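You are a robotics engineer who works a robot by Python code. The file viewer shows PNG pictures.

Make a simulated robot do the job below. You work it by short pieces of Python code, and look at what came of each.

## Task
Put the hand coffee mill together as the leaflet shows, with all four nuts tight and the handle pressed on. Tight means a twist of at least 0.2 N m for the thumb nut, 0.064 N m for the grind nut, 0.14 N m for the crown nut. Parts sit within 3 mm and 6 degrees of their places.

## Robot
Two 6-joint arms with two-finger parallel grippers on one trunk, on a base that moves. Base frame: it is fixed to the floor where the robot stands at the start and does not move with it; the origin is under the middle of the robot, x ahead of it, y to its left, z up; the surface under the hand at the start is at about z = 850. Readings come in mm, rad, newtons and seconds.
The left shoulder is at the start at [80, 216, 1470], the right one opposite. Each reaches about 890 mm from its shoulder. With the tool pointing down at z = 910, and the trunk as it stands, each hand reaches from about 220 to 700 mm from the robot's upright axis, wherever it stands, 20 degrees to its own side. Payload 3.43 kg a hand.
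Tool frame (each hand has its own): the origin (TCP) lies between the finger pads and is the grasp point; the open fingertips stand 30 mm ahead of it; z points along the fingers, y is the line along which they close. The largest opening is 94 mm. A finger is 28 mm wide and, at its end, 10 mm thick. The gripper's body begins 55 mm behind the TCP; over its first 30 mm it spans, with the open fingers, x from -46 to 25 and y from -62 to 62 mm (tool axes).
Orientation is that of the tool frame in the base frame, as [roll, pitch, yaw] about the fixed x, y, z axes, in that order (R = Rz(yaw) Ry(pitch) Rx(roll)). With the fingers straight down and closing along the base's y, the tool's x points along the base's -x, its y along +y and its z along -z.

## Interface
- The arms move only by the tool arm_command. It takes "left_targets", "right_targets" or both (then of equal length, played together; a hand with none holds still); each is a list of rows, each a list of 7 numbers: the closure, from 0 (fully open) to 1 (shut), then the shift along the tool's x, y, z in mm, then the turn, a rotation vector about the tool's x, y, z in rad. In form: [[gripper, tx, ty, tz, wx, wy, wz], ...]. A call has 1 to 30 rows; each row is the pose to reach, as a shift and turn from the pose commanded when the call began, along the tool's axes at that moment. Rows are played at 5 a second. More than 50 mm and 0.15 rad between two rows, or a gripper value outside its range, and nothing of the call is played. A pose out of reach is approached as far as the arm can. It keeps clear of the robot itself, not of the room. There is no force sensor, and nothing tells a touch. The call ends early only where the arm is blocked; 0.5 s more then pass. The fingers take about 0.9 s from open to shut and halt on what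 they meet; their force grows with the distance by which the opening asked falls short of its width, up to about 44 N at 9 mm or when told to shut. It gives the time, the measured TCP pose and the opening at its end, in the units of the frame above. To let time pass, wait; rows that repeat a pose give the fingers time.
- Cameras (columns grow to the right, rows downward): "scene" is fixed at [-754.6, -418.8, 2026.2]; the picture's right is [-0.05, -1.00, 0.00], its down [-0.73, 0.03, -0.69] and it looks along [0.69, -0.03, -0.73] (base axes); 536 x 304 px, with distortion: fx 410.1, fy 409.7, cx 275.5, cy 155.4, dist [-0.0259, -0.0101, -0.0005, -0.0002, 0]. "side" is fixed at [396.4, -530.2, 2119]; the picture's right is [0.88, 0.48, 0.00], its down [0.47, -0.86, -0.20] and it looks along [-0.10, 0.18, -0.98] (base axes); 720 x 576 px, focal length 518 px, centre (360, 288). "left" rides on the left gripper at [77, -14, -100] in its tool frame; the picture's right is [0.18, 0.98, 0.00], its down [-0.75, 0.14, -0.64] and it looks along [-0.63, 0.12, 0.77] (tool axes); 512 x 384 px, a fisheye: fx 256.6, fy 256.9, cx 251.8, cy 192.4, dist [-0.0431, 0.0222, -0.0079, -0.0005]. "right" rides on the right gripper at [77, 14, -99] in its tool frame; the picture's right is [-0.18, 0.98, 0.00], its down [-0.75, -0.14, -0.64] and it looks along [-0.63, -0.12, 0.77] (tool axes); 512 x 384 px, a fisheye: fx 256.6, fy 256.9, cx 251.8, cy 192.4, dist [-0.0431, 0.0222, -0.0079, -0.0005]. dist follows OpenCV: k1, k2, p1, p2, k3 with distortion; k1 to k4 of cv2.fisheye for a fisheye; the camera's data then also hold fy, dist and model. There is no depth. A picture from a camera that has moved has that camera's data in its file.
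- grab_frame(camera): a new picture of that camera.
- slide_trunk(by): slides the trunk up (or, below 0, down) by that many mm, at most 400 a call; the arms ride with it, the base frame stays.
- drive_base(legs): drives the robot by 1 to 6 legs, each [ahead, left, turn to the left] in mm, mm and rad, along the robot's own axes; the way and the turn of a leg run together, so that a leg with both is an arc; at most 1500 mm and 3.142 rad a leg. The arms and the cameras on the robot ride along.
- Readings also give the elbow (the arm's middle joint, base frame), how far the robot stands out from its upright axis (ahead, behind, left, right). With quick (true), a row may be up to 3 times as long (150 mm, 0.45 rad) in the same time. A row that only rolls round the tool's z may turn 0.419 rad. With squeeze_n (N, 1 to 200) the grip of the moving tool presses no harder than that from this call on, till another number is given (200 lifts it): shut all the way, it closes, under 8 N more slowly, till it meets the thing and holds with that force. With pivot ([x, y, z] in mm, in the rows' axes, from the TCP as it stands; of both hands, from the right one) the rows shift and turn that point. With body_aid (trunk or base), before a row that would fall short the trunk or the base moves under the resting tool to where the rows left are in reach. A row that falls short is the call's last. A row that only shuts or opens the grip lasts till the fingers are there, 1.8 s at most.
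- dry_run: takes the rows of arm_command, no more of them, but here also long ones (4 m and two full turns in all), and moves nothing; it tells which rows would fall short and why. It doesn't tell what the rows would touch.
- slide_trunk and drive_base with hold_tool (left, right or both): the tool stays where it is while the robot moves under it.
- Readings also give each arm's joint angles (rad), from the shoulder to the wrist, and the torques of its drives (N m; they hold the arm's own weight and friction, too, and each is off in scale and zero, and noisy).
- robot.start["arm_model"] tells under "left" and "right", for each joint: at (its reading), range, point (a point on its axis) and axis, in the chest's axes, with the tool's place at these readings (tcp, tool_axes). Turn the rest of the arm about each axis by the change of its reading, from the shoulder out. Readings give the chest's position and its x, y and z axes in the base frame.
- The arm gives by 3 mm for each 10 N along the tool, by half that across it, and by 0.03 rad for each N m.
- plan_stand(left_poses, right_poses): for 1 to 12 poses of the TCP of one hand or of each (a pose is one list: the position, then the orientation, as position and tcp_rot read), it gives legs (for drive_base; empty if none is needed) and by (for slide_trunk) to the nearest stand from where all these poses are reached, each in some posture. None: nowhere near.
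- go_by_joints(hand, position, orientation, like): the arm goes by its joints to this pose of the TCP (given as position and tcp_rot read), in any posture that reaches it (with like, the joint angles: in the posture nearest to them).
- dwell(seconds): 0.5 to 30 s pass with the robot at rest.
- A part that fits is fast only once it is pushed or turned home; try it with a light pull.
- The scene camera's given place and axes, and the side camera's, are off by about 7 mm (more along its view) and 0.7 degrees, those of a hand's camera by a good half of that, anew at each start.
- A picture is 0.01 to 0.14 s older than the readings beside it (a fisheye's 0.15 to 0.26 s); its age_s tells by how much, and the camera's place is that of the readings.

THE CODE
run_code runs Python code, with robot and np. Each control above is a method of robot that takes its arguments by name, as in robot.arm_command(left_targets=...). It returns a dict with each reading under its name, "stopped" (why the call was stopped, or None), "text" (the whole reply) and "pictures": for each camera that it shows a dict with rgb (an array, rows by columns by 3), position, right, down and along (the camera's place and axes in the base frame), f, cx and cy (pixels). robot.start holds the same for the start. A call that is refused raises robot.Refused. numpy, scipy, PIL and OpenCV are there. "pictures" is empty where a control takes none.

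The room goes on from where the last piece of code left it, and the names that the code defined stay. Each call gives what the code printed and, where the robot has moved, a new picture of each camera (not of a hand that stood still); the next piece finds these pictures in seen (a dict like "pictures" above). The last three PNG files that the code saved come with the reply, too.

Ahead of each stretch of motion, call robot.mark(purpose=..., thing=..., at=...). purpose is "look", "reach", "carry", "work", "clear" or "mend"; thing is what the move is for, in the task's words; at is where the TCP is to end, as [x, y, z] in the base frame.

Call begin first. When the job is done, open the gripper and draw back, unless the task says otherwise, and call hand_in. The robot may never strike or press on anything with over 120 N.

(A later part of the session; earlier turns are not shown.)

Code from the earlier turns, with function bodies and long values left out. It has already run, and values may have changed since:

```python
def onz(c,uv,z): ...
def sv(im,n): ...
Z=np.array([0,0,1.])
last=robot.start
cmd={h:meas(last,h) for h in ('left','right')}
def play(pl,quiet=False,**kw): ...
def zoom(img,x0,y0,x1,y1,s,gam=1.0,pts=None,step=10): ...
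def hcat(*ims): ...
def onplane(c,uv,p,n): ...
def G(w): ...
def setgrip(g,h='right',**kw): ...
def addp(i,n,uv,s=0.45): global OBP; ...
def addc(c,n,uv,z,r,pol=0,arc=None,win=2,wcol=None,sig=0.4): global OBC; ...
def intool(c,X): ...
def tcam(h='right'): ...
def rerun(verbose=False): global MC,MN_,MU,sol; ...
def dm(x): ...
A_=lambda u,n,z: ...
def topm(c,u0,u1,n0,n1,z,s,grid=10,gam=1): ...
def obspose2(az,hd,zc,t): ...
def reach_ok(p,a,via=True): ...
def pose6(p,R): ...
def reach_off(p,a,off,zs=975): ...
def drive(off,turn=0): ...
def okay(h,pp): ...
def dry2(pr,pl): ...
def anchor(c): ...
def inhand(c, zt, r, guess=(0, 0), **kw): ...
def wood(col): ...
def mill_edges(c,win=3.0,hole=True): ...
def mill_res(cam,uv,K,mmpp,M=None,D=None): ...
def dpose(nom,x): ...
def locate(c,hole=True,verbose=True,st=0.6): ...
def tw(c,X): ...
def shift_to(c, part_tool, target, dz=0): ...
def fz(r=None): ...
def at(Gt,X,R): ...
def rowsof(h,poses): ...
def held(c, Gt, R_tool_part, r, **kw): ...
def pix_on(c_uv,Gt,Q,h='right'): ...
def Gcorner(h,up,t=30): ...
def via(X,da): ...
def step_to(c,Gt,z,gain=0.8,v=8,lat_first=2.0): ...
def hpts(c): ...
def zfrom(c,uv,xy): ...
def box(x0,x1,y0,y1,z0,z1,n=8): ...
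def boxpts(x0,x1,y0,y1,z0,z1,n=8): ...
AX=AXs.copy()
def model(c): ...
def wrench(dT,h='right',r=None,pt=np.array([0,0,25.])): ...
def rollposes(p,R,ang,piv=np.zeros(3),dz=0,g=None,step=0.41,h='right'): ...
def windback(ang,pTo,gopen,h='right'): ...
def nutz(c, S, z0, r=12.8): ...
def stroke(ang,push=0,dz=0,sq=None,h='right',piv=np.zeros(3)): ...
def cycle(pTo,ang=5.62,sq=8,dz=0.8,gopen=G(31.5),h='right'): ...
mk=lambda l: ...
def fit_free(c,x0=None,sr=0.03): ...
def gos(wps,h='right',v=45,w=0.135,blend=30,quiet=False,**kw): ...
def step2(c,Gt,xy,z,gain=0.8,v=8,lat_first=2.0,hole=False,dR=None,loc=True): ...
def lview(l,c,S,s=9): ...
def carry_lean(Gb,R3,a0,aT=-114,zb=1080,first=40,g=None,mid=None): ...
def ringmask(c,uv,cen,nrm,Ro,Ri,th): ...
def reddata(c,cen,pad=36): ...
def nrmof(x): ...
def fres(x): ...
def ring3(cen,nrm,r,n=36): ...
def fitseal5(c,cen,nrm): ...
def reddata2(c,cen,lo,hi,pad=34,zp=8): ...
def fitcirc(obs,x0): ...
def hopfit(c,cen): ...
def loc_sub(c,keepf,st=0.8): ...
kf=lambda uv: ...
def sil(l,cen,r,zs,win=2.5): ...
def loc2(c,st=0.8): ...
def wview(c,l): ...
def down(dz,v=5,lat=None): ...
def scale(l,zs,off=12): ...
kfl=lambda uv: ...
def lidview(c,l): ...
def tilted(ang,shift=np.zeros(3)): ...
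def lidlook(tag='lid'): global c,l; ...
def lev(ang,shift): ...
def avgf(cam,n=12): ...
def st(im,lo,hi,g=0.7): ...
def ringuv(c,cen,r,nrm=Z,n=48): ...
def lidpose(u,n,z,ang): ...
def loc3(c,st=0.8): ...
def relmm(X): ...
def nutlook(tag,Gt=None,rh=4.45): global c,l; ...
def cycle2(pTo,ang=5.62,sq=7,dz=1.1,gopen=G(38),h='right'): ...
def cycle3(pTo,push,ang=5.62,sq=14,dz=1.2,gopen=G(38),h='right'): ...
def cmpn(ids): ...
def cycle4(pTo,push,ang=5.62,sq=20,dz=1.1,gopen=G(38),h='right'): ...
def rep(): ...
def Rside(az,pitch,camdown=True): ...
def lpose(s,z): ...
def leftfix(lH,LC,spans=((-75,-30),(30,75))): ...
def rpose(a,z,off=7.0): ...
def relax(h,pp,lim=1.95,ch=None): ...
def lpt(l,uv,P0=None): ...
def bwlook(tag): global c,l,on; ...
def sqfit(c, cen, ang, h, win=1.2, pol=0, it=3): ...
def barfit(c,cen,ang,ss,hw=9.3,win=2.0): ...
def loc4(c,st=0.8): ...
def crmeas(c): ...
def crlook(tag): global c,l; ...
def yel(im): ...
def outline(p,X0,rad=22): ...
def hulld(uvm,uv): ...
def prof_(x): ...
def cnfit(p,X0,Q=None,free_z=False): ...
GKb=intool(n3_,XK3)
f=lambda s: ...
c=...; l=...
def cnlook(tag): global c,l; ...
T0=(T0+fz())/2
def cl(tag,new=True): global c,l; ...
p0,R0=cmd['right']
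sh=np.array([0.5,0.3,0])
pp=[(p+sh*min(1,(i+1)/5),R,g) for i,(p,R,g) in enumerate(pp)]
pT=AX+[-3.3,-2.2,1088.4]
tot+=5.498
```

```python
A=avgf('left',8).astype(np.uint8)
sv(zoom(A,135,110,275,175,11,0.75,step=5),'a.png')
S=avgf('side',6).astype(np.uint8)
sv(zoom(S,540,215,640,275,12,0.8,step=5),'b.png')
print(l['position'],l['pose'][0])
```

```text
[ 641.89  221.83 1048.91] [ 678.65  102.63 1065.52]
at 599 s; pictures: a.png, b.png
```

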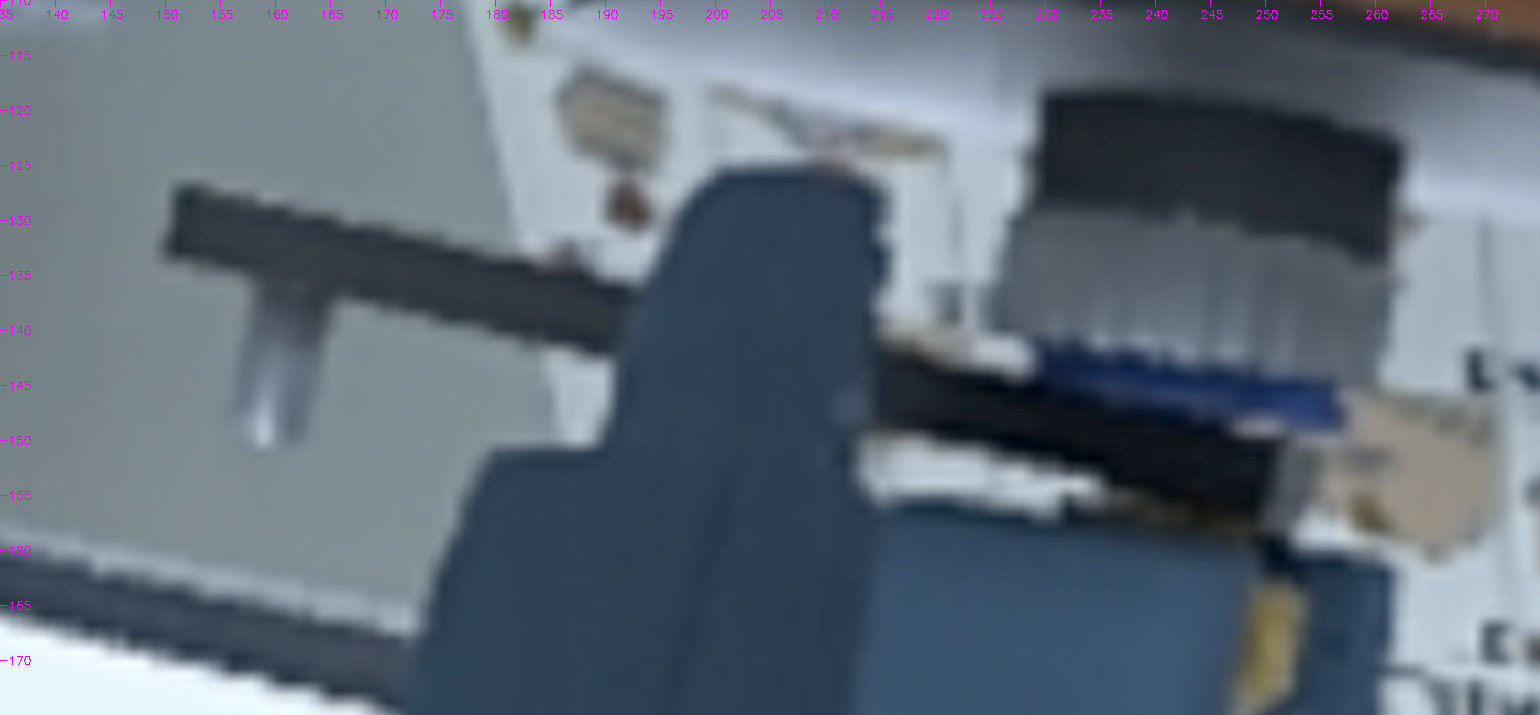

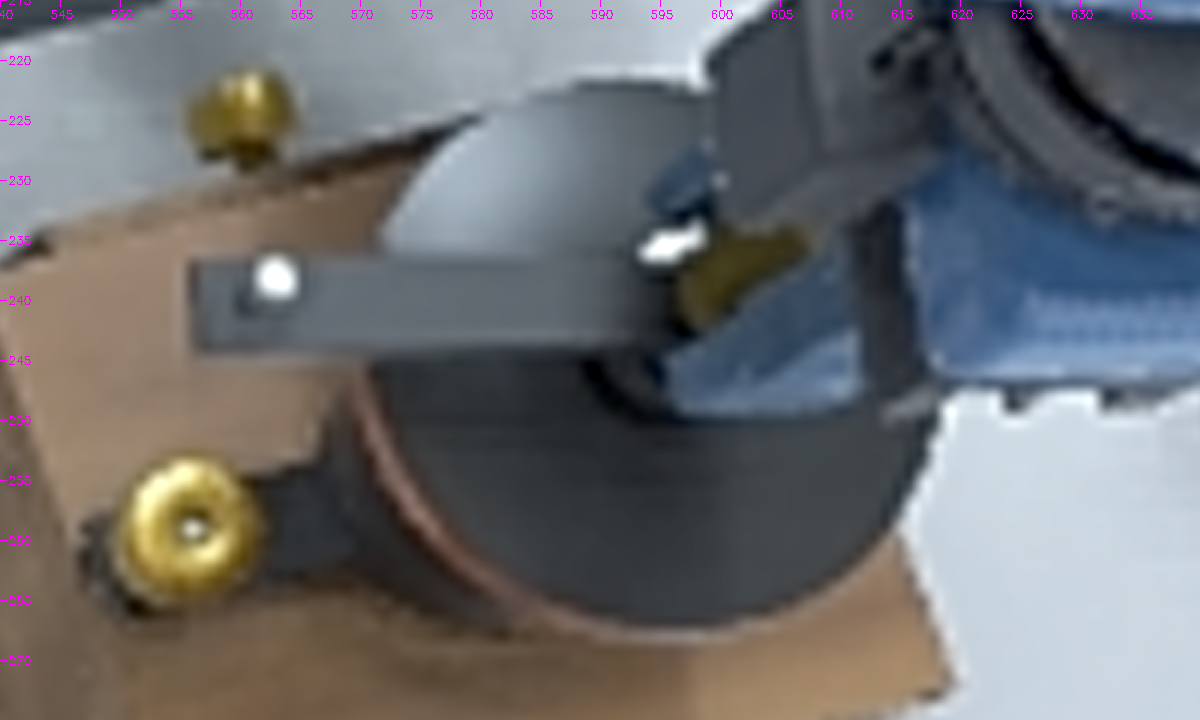

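```python
sd=seen['side']
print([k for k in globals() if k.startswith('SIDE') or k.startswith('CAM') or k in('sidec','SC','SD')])
a_=onz(sd,np.array([[556,240.5],[590,240.2]]),1046); d_=a_[0]-a_[1]; azc=np.degrees(np.arctan2(d_[1],d_[0]))%360; print('az',azc)
def ctilt(l,azc,uvs):
    d=np.array([np.cos(np.radians(azc)),np.sin(np.radians(azc)),0]); n=np.cross(d,Z); n*=np.sign((l['position']-AX)@n)
    X=onplane(l,np.array(uvs,float),AX+[-2,0,0]+n*9,n); r=(X-AX)@d; print(np.c_[r,X[:,2]].round(1)); k=np.polyfit(r,X[:,2],1); print('tilt',np.degrees(np.arctan(k[0])),'z0',k[1]); return k
ctilt(l,azc,[(150,133.4),(170,137.6),(189,142),(216,149),(233,152.7),(249,157.3)])
ctilt(l,azc,[(151,126.6),(170,131),(189,135.6),(216,142),(226,144.3),(251,150)])
print(lpt(l,(229,141)),lpt(l,(257,146)),lpt(l,(256.5,149.3)))
```

```text
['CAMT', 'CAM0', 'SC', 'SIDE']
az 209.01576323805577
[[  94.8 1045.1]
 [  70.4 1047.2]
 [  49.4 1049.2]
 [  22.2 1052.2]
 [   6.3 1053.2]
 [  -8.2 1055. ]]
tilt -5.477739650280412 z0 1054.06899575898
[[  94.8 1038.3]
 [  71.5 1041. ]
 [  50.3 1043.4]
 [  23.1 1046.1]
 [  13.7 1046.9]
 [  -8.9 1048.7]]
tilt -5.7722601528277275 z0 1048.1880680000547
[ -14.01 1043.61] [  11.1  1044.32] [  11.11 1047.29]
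at 599 s; pictures: none, as the robot has not moved
```

```python
pT=AX+[-3.5,-2.6,1087.3]
cycle3(pT,5.5,ang=5.498,sq=16,dz=1.0,gopen=G(34)); tot+=5.498; rep(); cl('cn11')
A=avgf('left',8).astype(np.uint8)
sv(zoom(A,135,110,275,175,11,0.75,step=5),'a.png')
S=avgf('side',6).astype(np.uint8)
sv(zoom(S,540,215,640,275,8,0.8,step=5),'b.png')
```

```text
tot 22.11 dT6 0.115 q6 2.756 lag 0.0104 w 22.6 z 1082.8 F [-1.5 -0.3  7.3]
raw [  -3.57    0.72 1050.02] cmd [  -3.4    -2.16 1048.03]
at 607 s; pictures: scene, side, a.png, b.png
```

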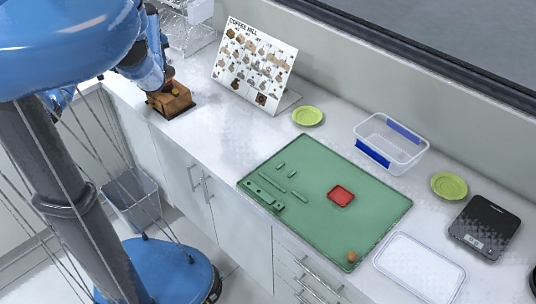

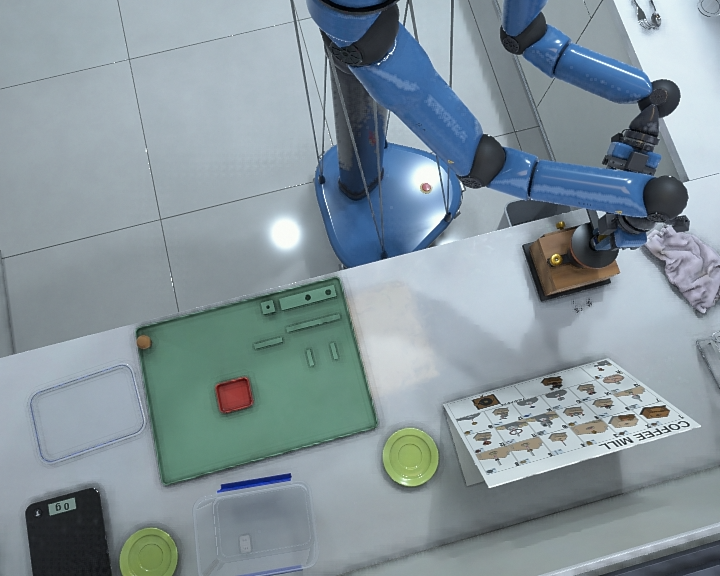

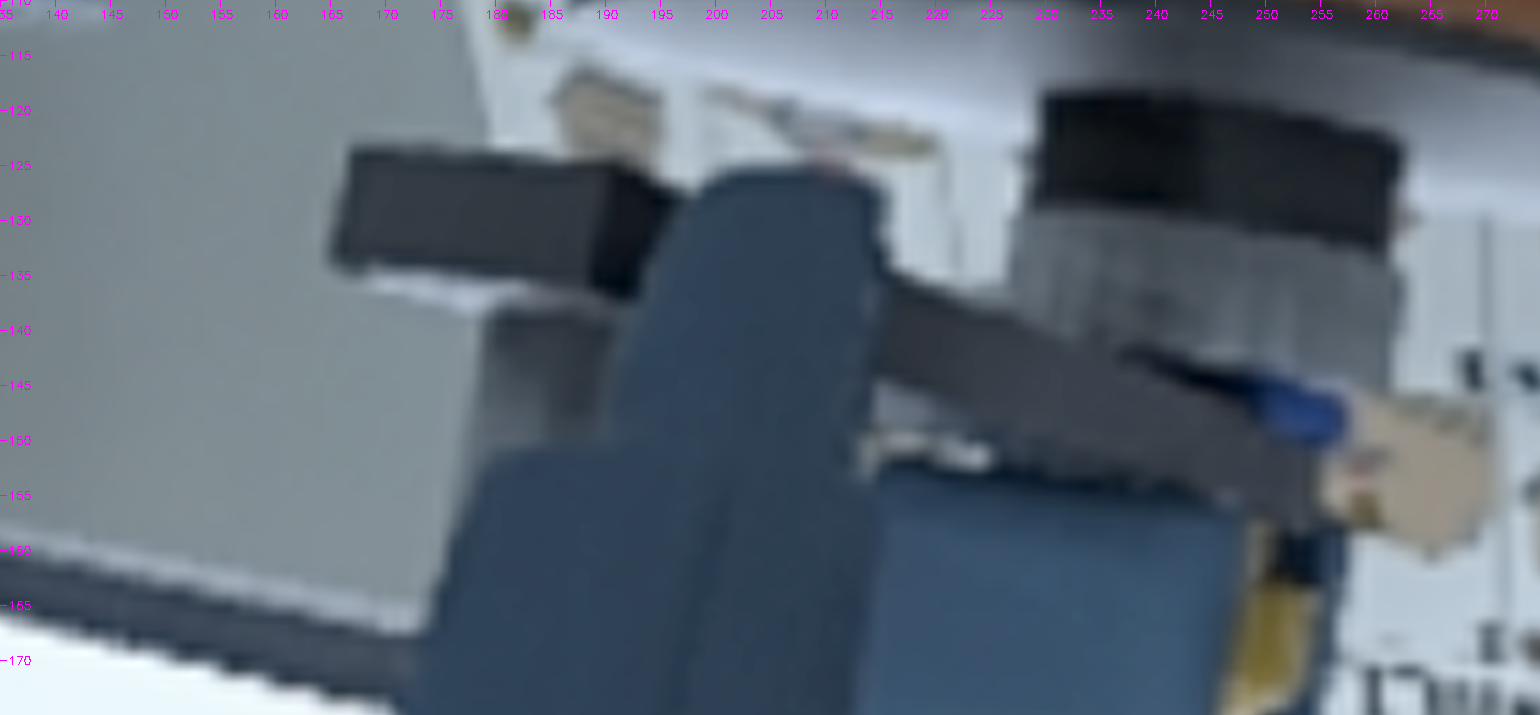

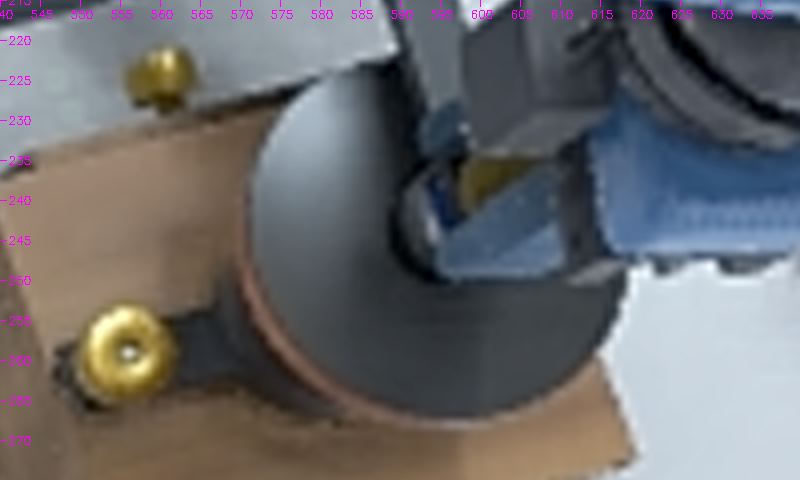

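```python
B=avgf('right',6).astype(np.uint8)
sv(hcat(zoom(B,60,40,330,240,3.2,0.8),zoom(B,205,100,295,200,6.4,0.7)),'a.png')
sv(zoom(A,205,125,275,185,14,0.55,step=5),'b.png')
loc4(c); p,R=c['pose']; print(p+R@[0,0,30]-AX, c['position'])
print(fz(),T0, np.array(last['left_joint torques']), last['left_position'], last['left_width'])
```

```text
dp [ 0.64  0.57 -0.5 ] [24  0 19 12] mad 0.16
[  -3.04    0.86 1052.28] [ 762.45   26.51 1172.67]
[-0.03 16.22 -0.11  4.75  0.14  0.39  0.13] [ 0.07 19.24 -0.12  7.07 -0.04  0.08  0.01] [-1.06  9.68  0.87  8.51  1.06  0.34  0.04] [679.2, 103.2, 1066.1] 41.7
at 607 s; pictures: a.png, b.png
```

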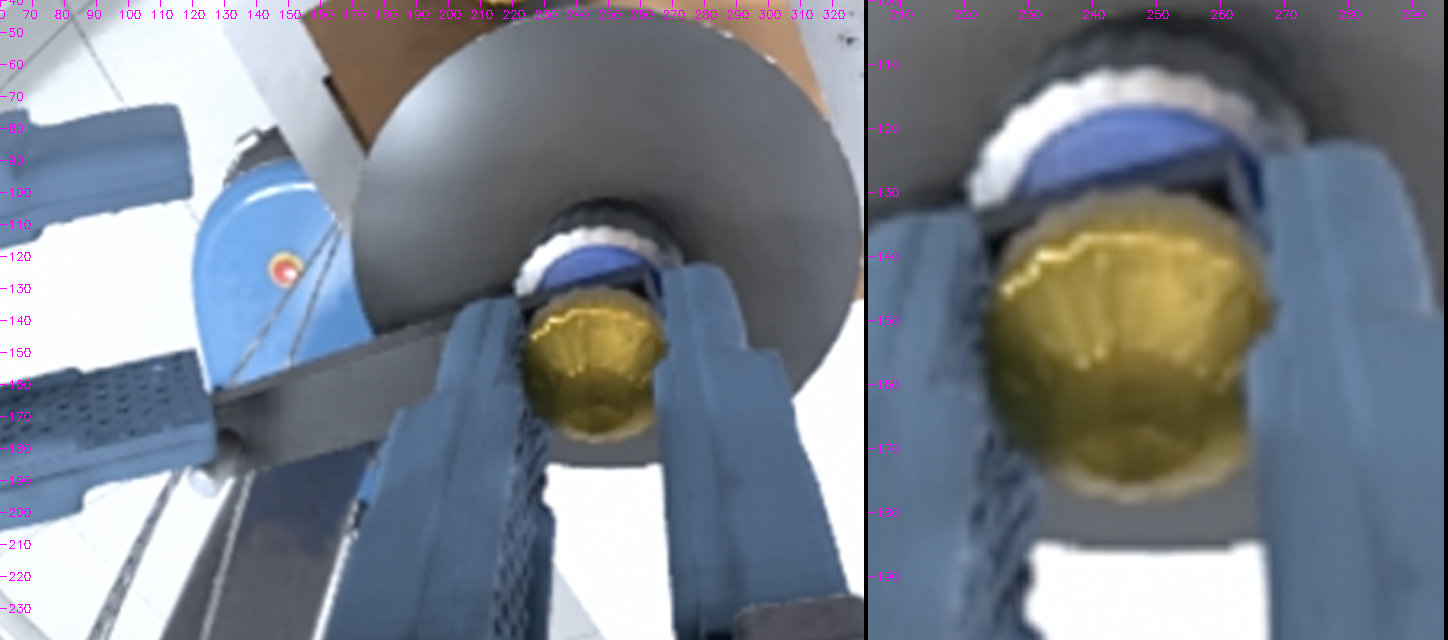

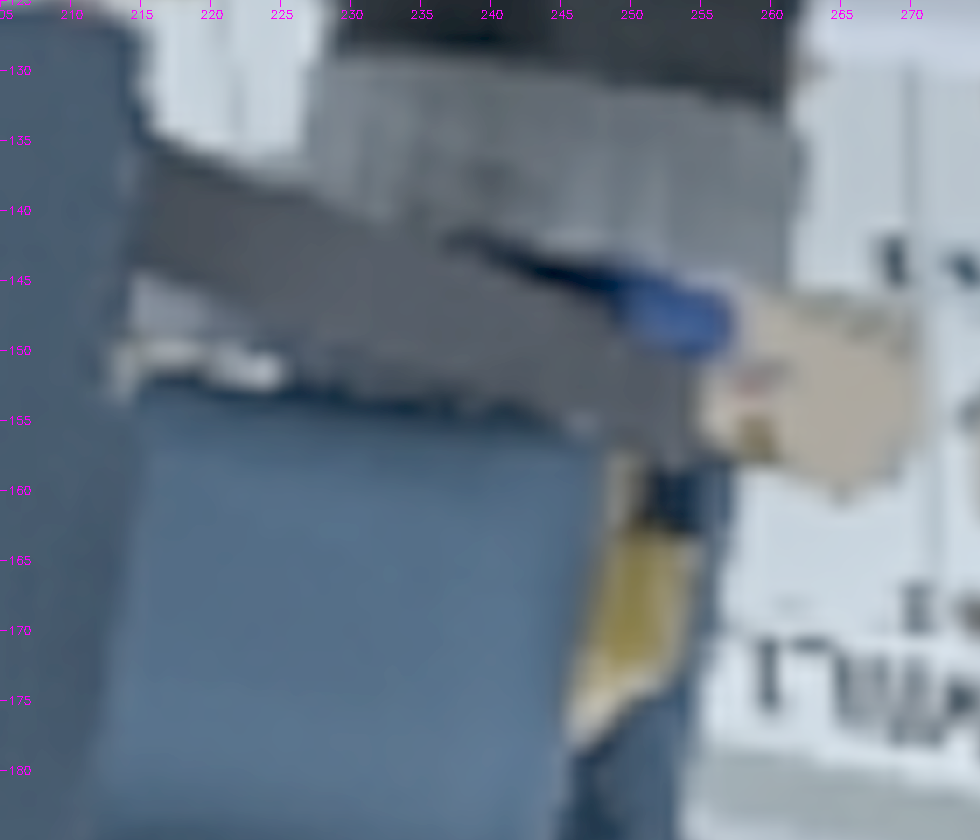

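```python
a_=onz(c,np.array([[130,163.5],[175,144.5],[200,135.5]]),1050); d_=a_[0]-a_[2]; azc=np.degrees(np.arctan2(d_[1],d_[0]))%360; print('az',azc)
d=np.array([np.cos(np.radians(azc)),np.sin(np.radians(azc)),0]); n=np.cross(d,Z); print(n,(l['position']-AX)@n)
def line3(l,azc,uvs,side):
    d=np.array([np.cos(np.radians(azc)),np.sin(np.radians(azc)),0]); n=np.cross(d,Z)*side
    X=onplane(l,np.array(uvs,float),AX+[-1.5,-1,0]+n*9,n); r=(X-AX)@d; print(np.c_[r,X[:,2]].round(1))
line3(l,azc,[(190.3,125),(188.5,136.2),(216,135),(215,144),(235,142),(254.5,150.3),(254,158)],1)
for uv in [(252,163),(249,157.3),(256.5,150),(257,146)]: print(uv,lpt(l,uv))
# far corner, with r=100 fixed
for uv in [(190.3,125),(188.5,136.2)]:
    X=onplane(l,np.array(uv,float),AX+d*100,d); print(X-AX)
```

```text
az 129.35743779612557
[ 0.77  0.63 -0.  ] 97.12051358587405
[[  89.3 1038.7]
 [  89.3 1045.2]
 [  59.6 1041.5]
 [  59.1 1047.6]
 [  30.4 1043.8]
 [ -10.8 1047.8]
 [ -12.4 1054.8]]
(252, 163) [  10.34 1059.3 ]
(249, 157.3) [   6.92 1054.68]
(256.5, 150) [  12.5  1047.23]
(257, 146) [  12.39 1043.63]
[ -51.46   87.12 1039.59]
[ -51.5    87.09 1045.5 ]
at 607 s; pictures: none, as the robot has not moved
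```

```python
pT=AX+[-3.3,-2.2,1087.3]
pp=windback(5.498,pT,G(34)); p,R,_=pp[-1]
pp[0]=(pp[0][0]+Z*2.5,pp[0][1],pp[0][2])
pp=[(np.r_[q[:2],max(q[2],cmd['right'][0][2]+2.5)],R_,g) for q,R_,g in pp]
pp+=[(p,R,1.0)]+rollposes(p-Z*1,R,3.7,dz=0.7,g=1.0); pp+=[pp[-1]]
play({'right':pp},quiet=True,squeeze_n=12); tot+=3.7; rep(); cl('cn12')
def lz():
    global A
    A=avgf('left',8).astype(np.uint8); sv(hcat(zoom(A,155,110,275,185,8.5,0.65,step=5),zoom(c['rgb'],205,100,295,200,6.375,0.7)),'a.png')
lz()
```

```text
tot 25.81 dT6 0.045 q6 0.976 lag -0.0076 w 23.4 z 1085.1 F [0.1 0.  3.3]
raw [  -3.13    0.82 1052.33] cmd [  -3.75   -2.2  1052.83]
at 615 s; pictures: scene, right, side, a.png
```

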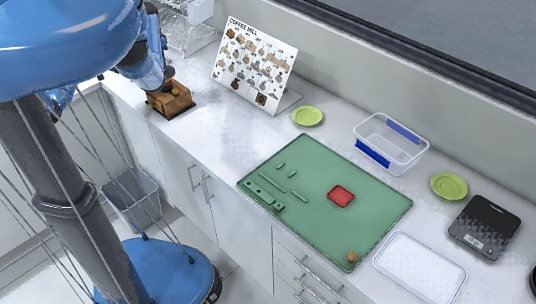

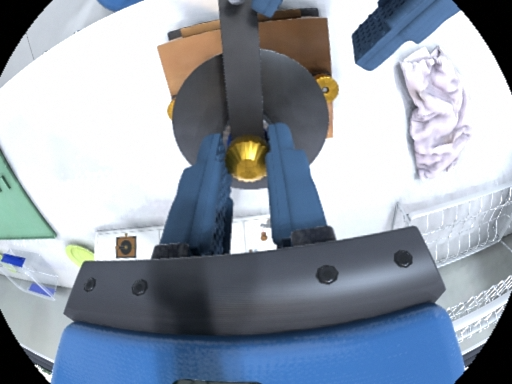

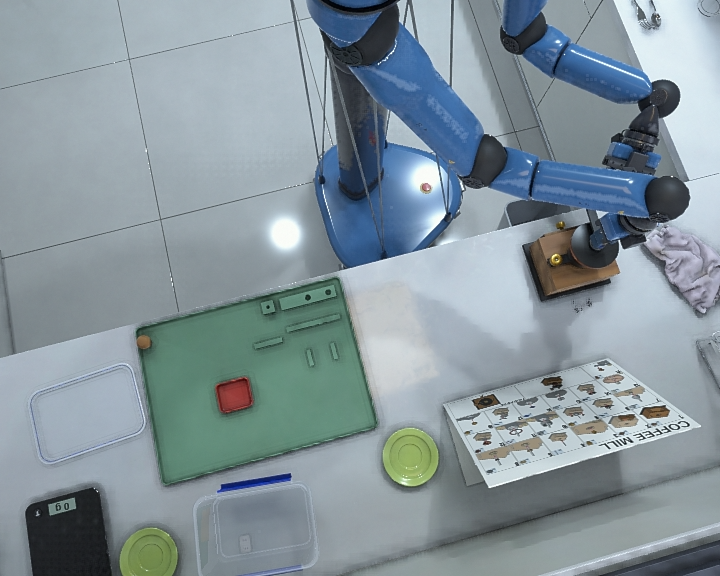

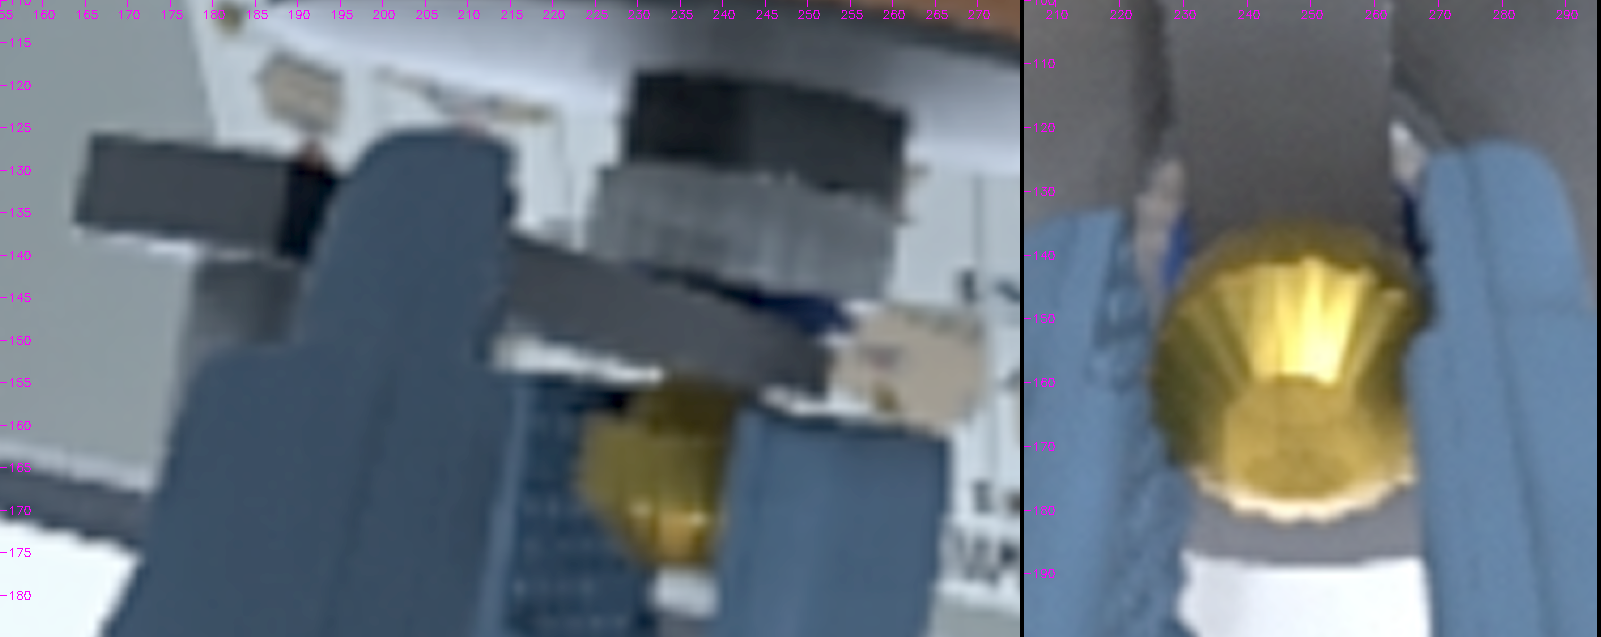

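```python
p0,R0=cmd['right']
play({'right':rollposes(p0,R0,1.798,dz=0.3,g=1.0)},quiet=True); tot+=1.798; rep()
if (fz()-T0)[6]<0.12:
    pT=AX+[-3.3,-2.2,1086.8]
    pp=windback(5.498,pT,G(34)); p,R,_=pp[-1]
    pp+=[(p,R,1.0)]+rollposes(p-Z*0.5,R,3.28,dz=0.5,g=1.0); pp+=[pp[-1]]
    play({'right':pp},quiet=True,squeeze_n=12); tot+=3.28; rep()
cl('cn13'); lz()
```

```text
tot 27.61 dT6 0.005 q6 2.763 lag 0.0044 w 23.6 z 1084.7 F [-0.2 -0.2  1.8]
tot 30.89 dT6 0.115 q6 0.546 lag 0.0004 w 22.9 z 1085.3 F [-0.6  0.1  0.8]
raw [  -3.74    0.41 1051.7 ] cmd [  -3.71   -2.38 1053.03]
at 623 s; pictures: scene, right, side, a.png
```

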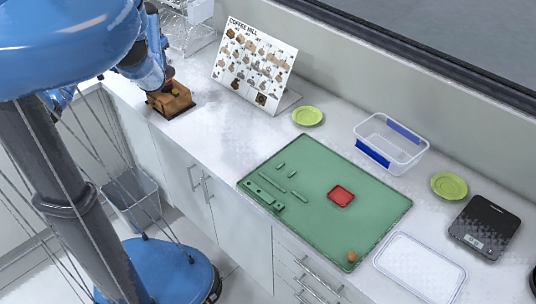

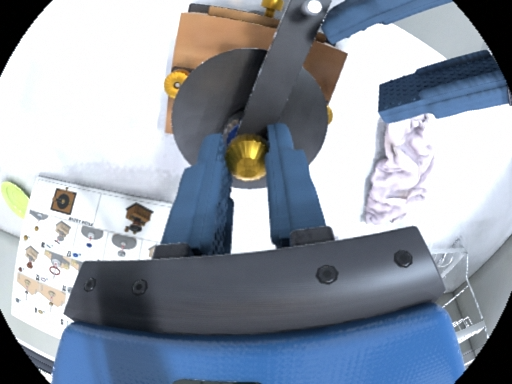

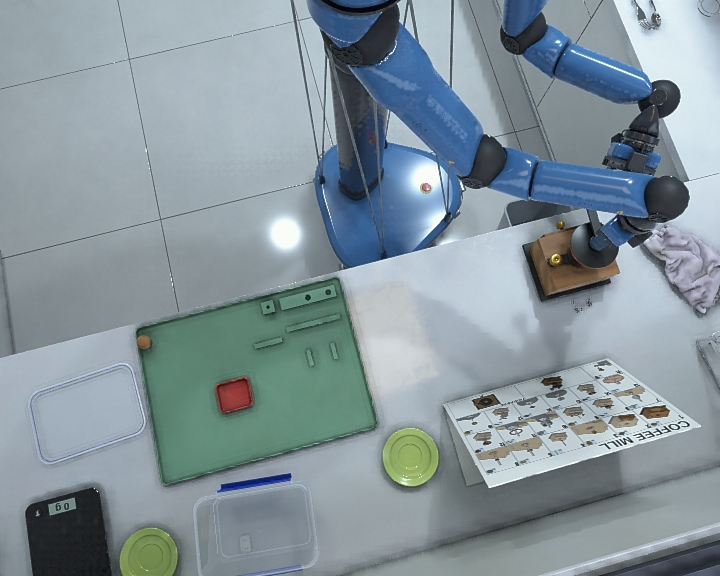

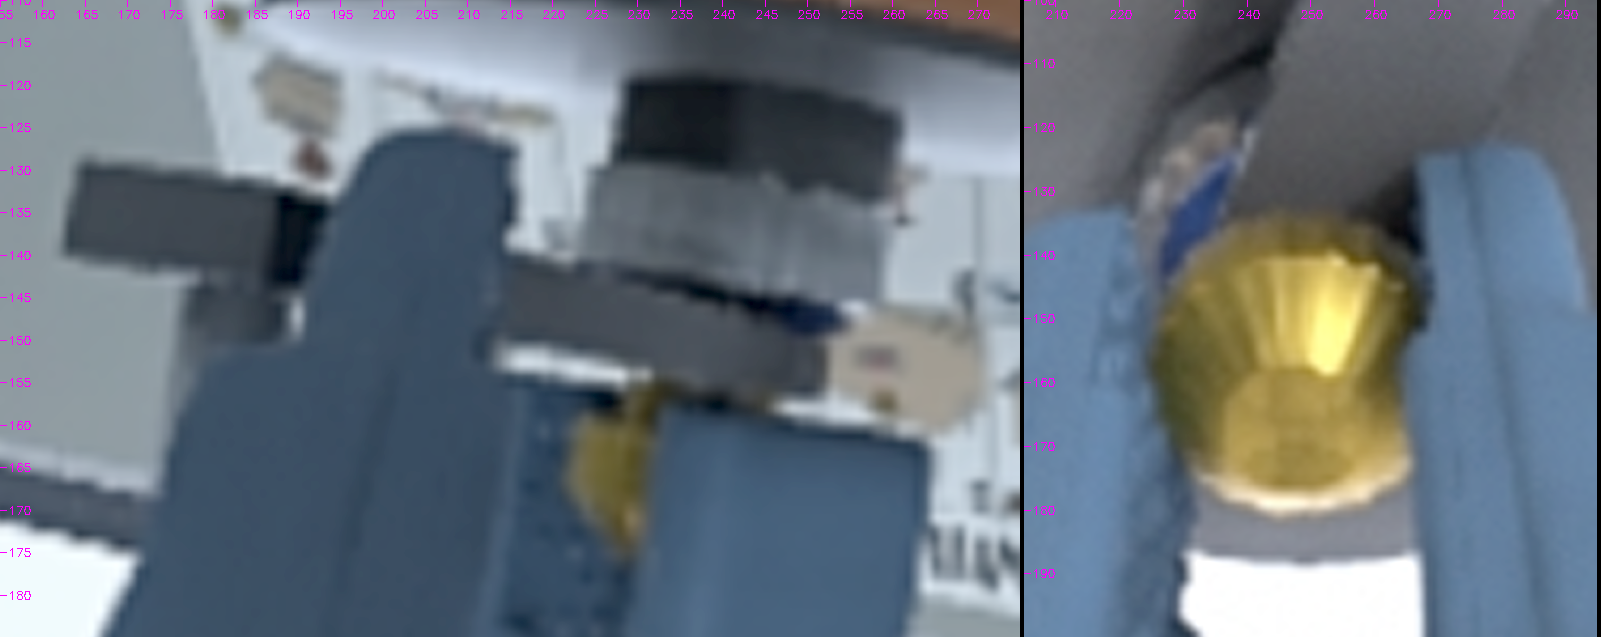

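```python
def tq(n=12):
    v=[robot.grab_frame(camera='scene').get('right_joint torques',[np.nan]*7)[6] for _ in range(n)]
    return np.mean(v).round(3),np.std(v).round(3)
print(tq())
def step(a,dz=0):
    global tot
    p0,R0=cmd['right']; pp=rollposes(p0,R0,a,dz=dz,g=1.0); play({'right':pp+[pp[-1]]},quiet=True); tot+=a; rep(); print(tq())
step(0.3)
```

```text
(np.float64(nan), np.float64(nan))
tot 31.19 dT6 0.145 q6 0.843 lag 0.0044 w 24.4 z 1085.0 F [-1.   2.1  1.2]
(np.float64(nan), np.float64(nan))
at 624 s; pictures: scene, right, side
```

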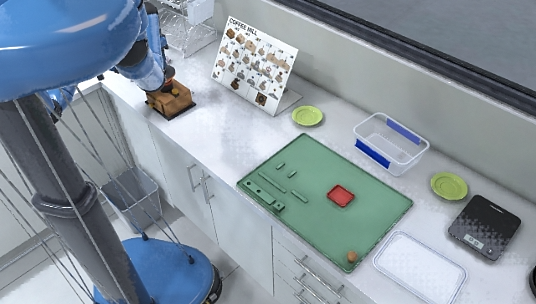

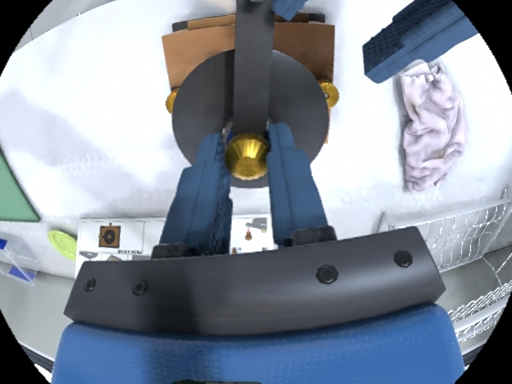

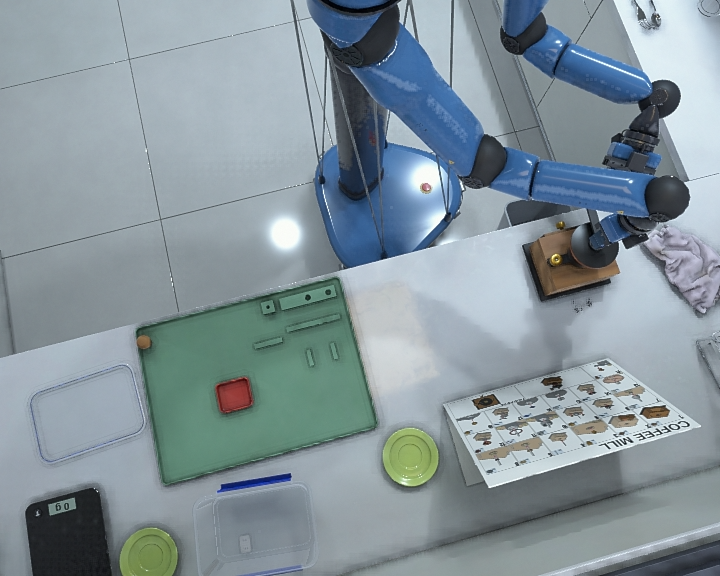

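```python
def step(a,dz=0,**kw):
    global tot
    p0,R0=cmd['right']; pp=rollposes(p0,R0,a,dz=dz,g=1.0); play({'right':pp+[pp[-1]]},quiet=True,**kw); tot+=a; rep()
print(np.array(last['left_joint torques']), last['left_position'])
step(0.05,squeeze_n=26)
print(np.array(last['left_joint torques']), last['left_position'])
cl('cn14'); lz()
```

```text
[-1.29 10.88  0.81  7.89  1.32  0.44  0.06] [679.8, 103.2, 1065.4]
tot 31.24 dT6 0.085 q6 0.894 lag 0.0014 w 23.9 z 1084.9 F [-0.7  0.3  0.9]
[-1.45  9.28  0.71  7.65  1.17  0.36  0.06] [679.8, 103.2, 1065.6]
raw [  -3.19    0.96 1052.1 ] cmd [  -3.75   -2.23 1053.03]
at 625 s; pictures: scene, side, a.png
```

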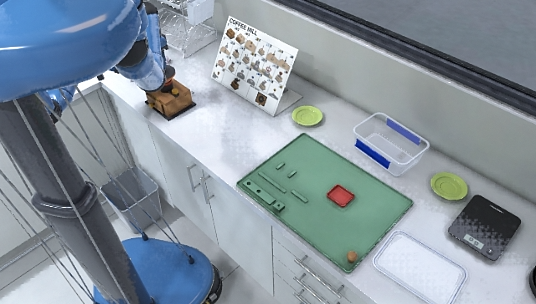

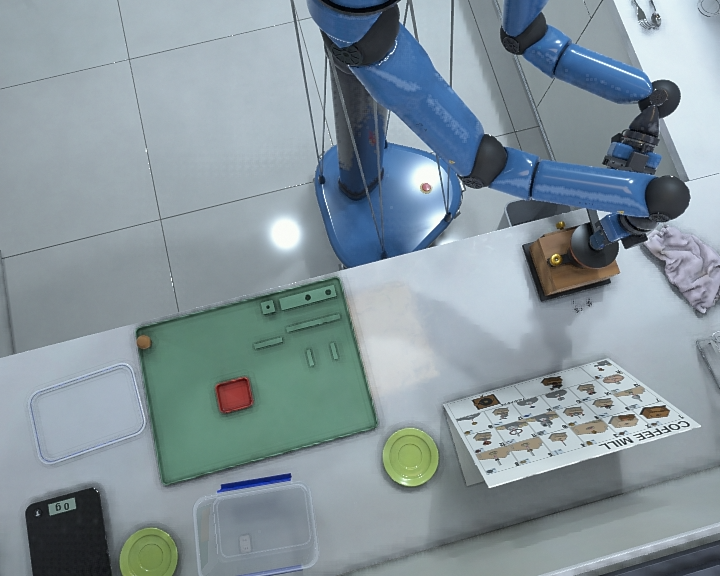

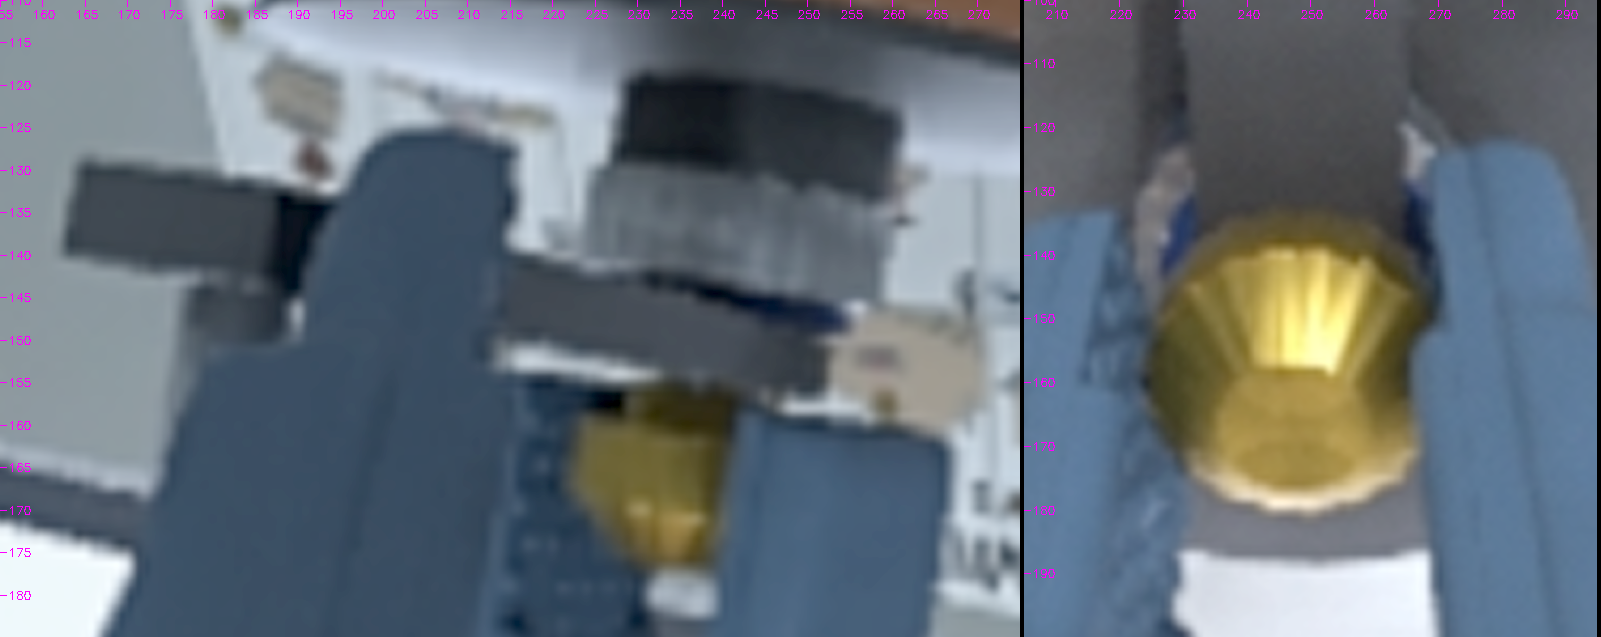

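```python
for k in range(4):
    step(0.15)
    if (fz()-T0)[6]>0.21: break
cl('cn15'); lz()
```

```text
tot 31.39 dT6 0.135 q6 1.04 lag 0.0074 w 23.9 z 1084.8 F [-1.1 -0.2  1.7]
tot 31.54 dT6 -0.025 q6 1.199 lag -0.0006 w 22.5 z 1084.6 F [0.9 1.3 1.3]
tot 31.69 dT6 0.155 q6 1.339 lag 0.0064 w 22.5 z 1084.7 F [-0.2  0.  -0.7]
tot 31.84 dT6 0.165 q6 1.494 lag 0.0034 w 22.5 z 1084.7 F [-0.5 -0.6 -1.4]
raw [  -2.77    0.78 1051.92] cmd [  -3.69   -1.97 1053.03]
at 628 s; pictures: scene, right, side, a.png
```

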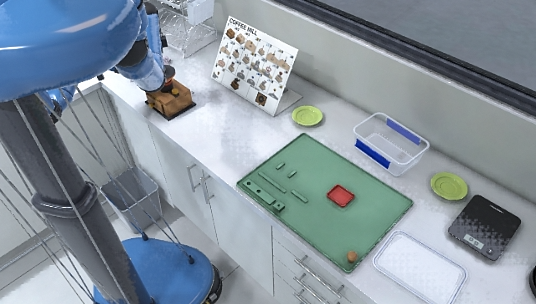

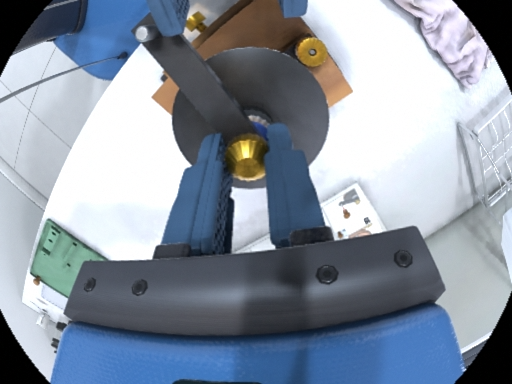

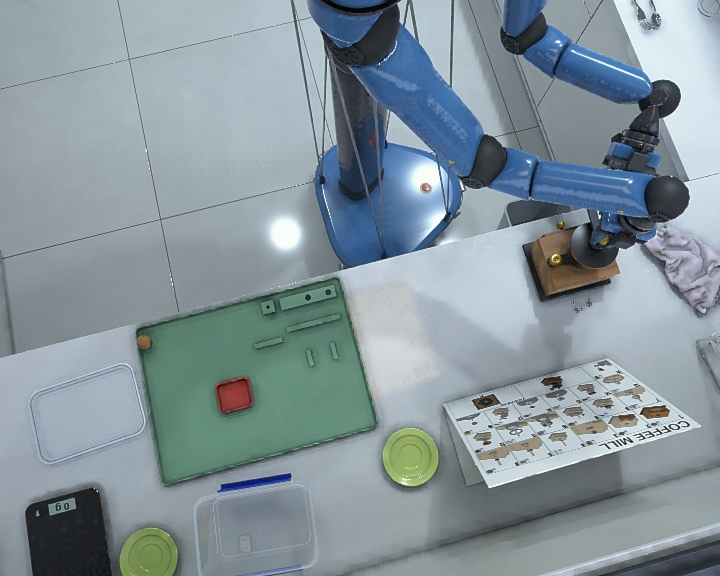

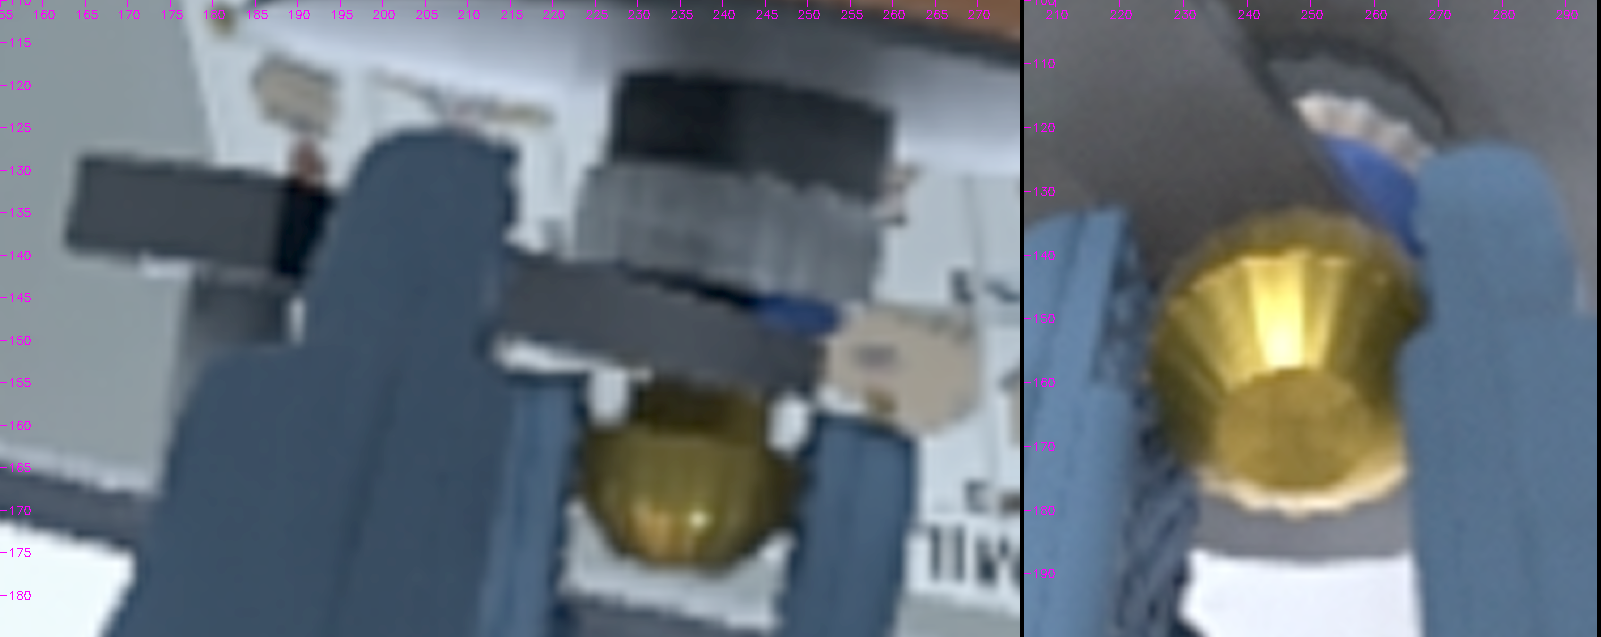

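```python
for k in range(3):
    step(0.15)
    if (fz()-T0)[6]>0.235: break
cl('cn16'); lz()
```

```text
tot 31.99 dT6 0.265 q6 1.641 lag 0.0054 w 22.5 z 1084.7 F [-1.1 -1.1 -0.9]
raw [  -2.88    0.51 1051.61] cmd [  -3.65   -1.92 1053.03]
at 628 s; pictures: scene, right, side, a.png
```

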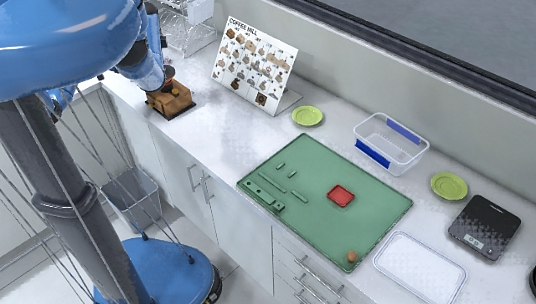

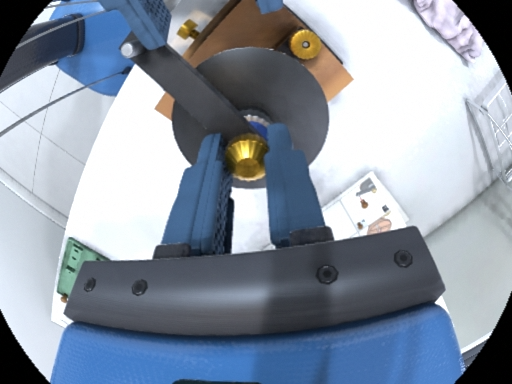

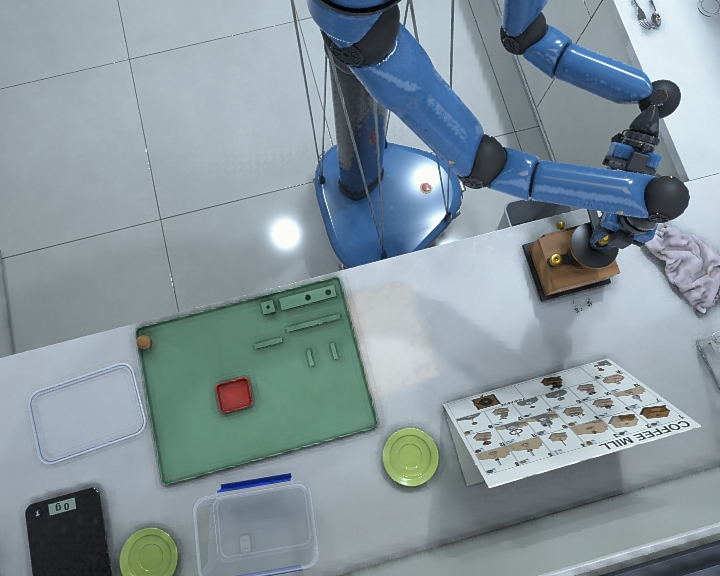

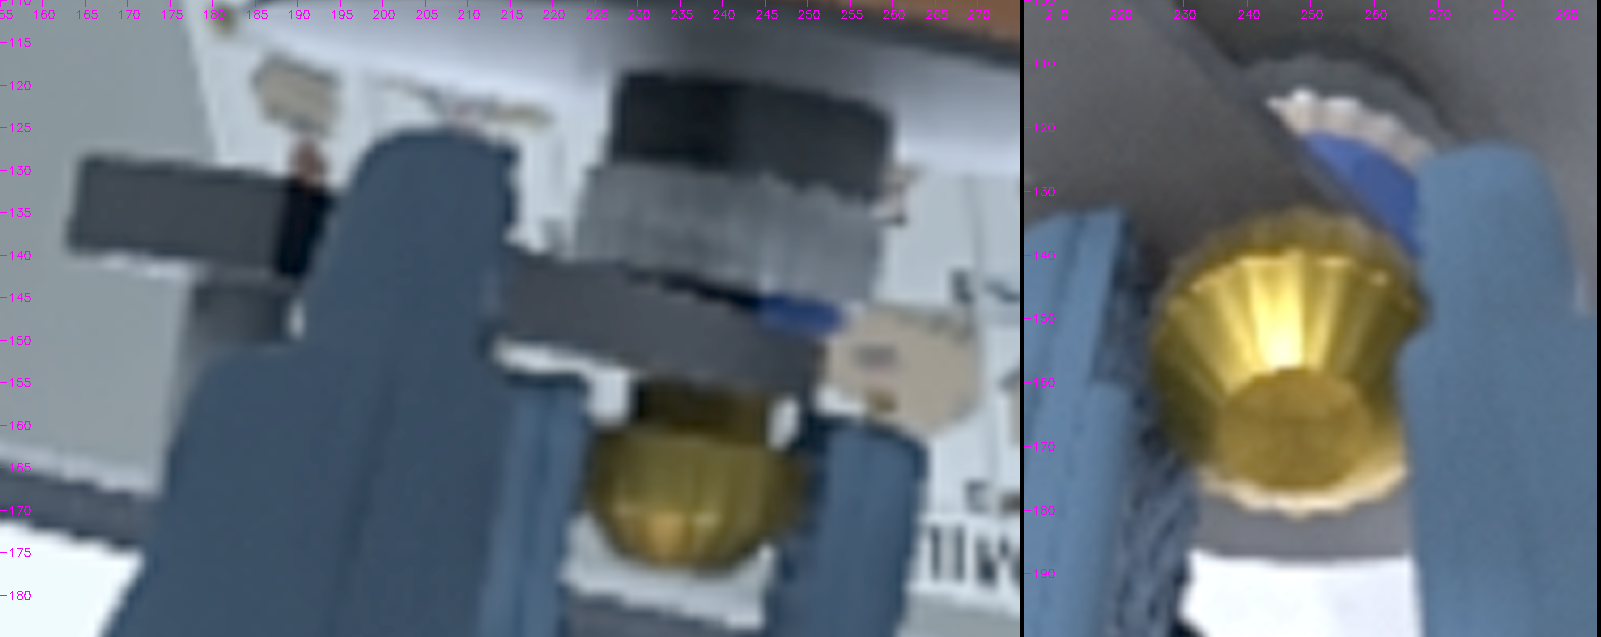

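```python
step(0.07)
print(np.array(last['left_joint torques']))
```

```text
tot 32.06 dT6 0.305 q6 1.703 lag 0.0144 w 22.5 z 1085.1 F [-0.9  0.3  1.4]
[-3.1   8.34  1.09  7.6   1.19  0.03  0.1 ]
at 629 s; pictures: scene, right, side
```

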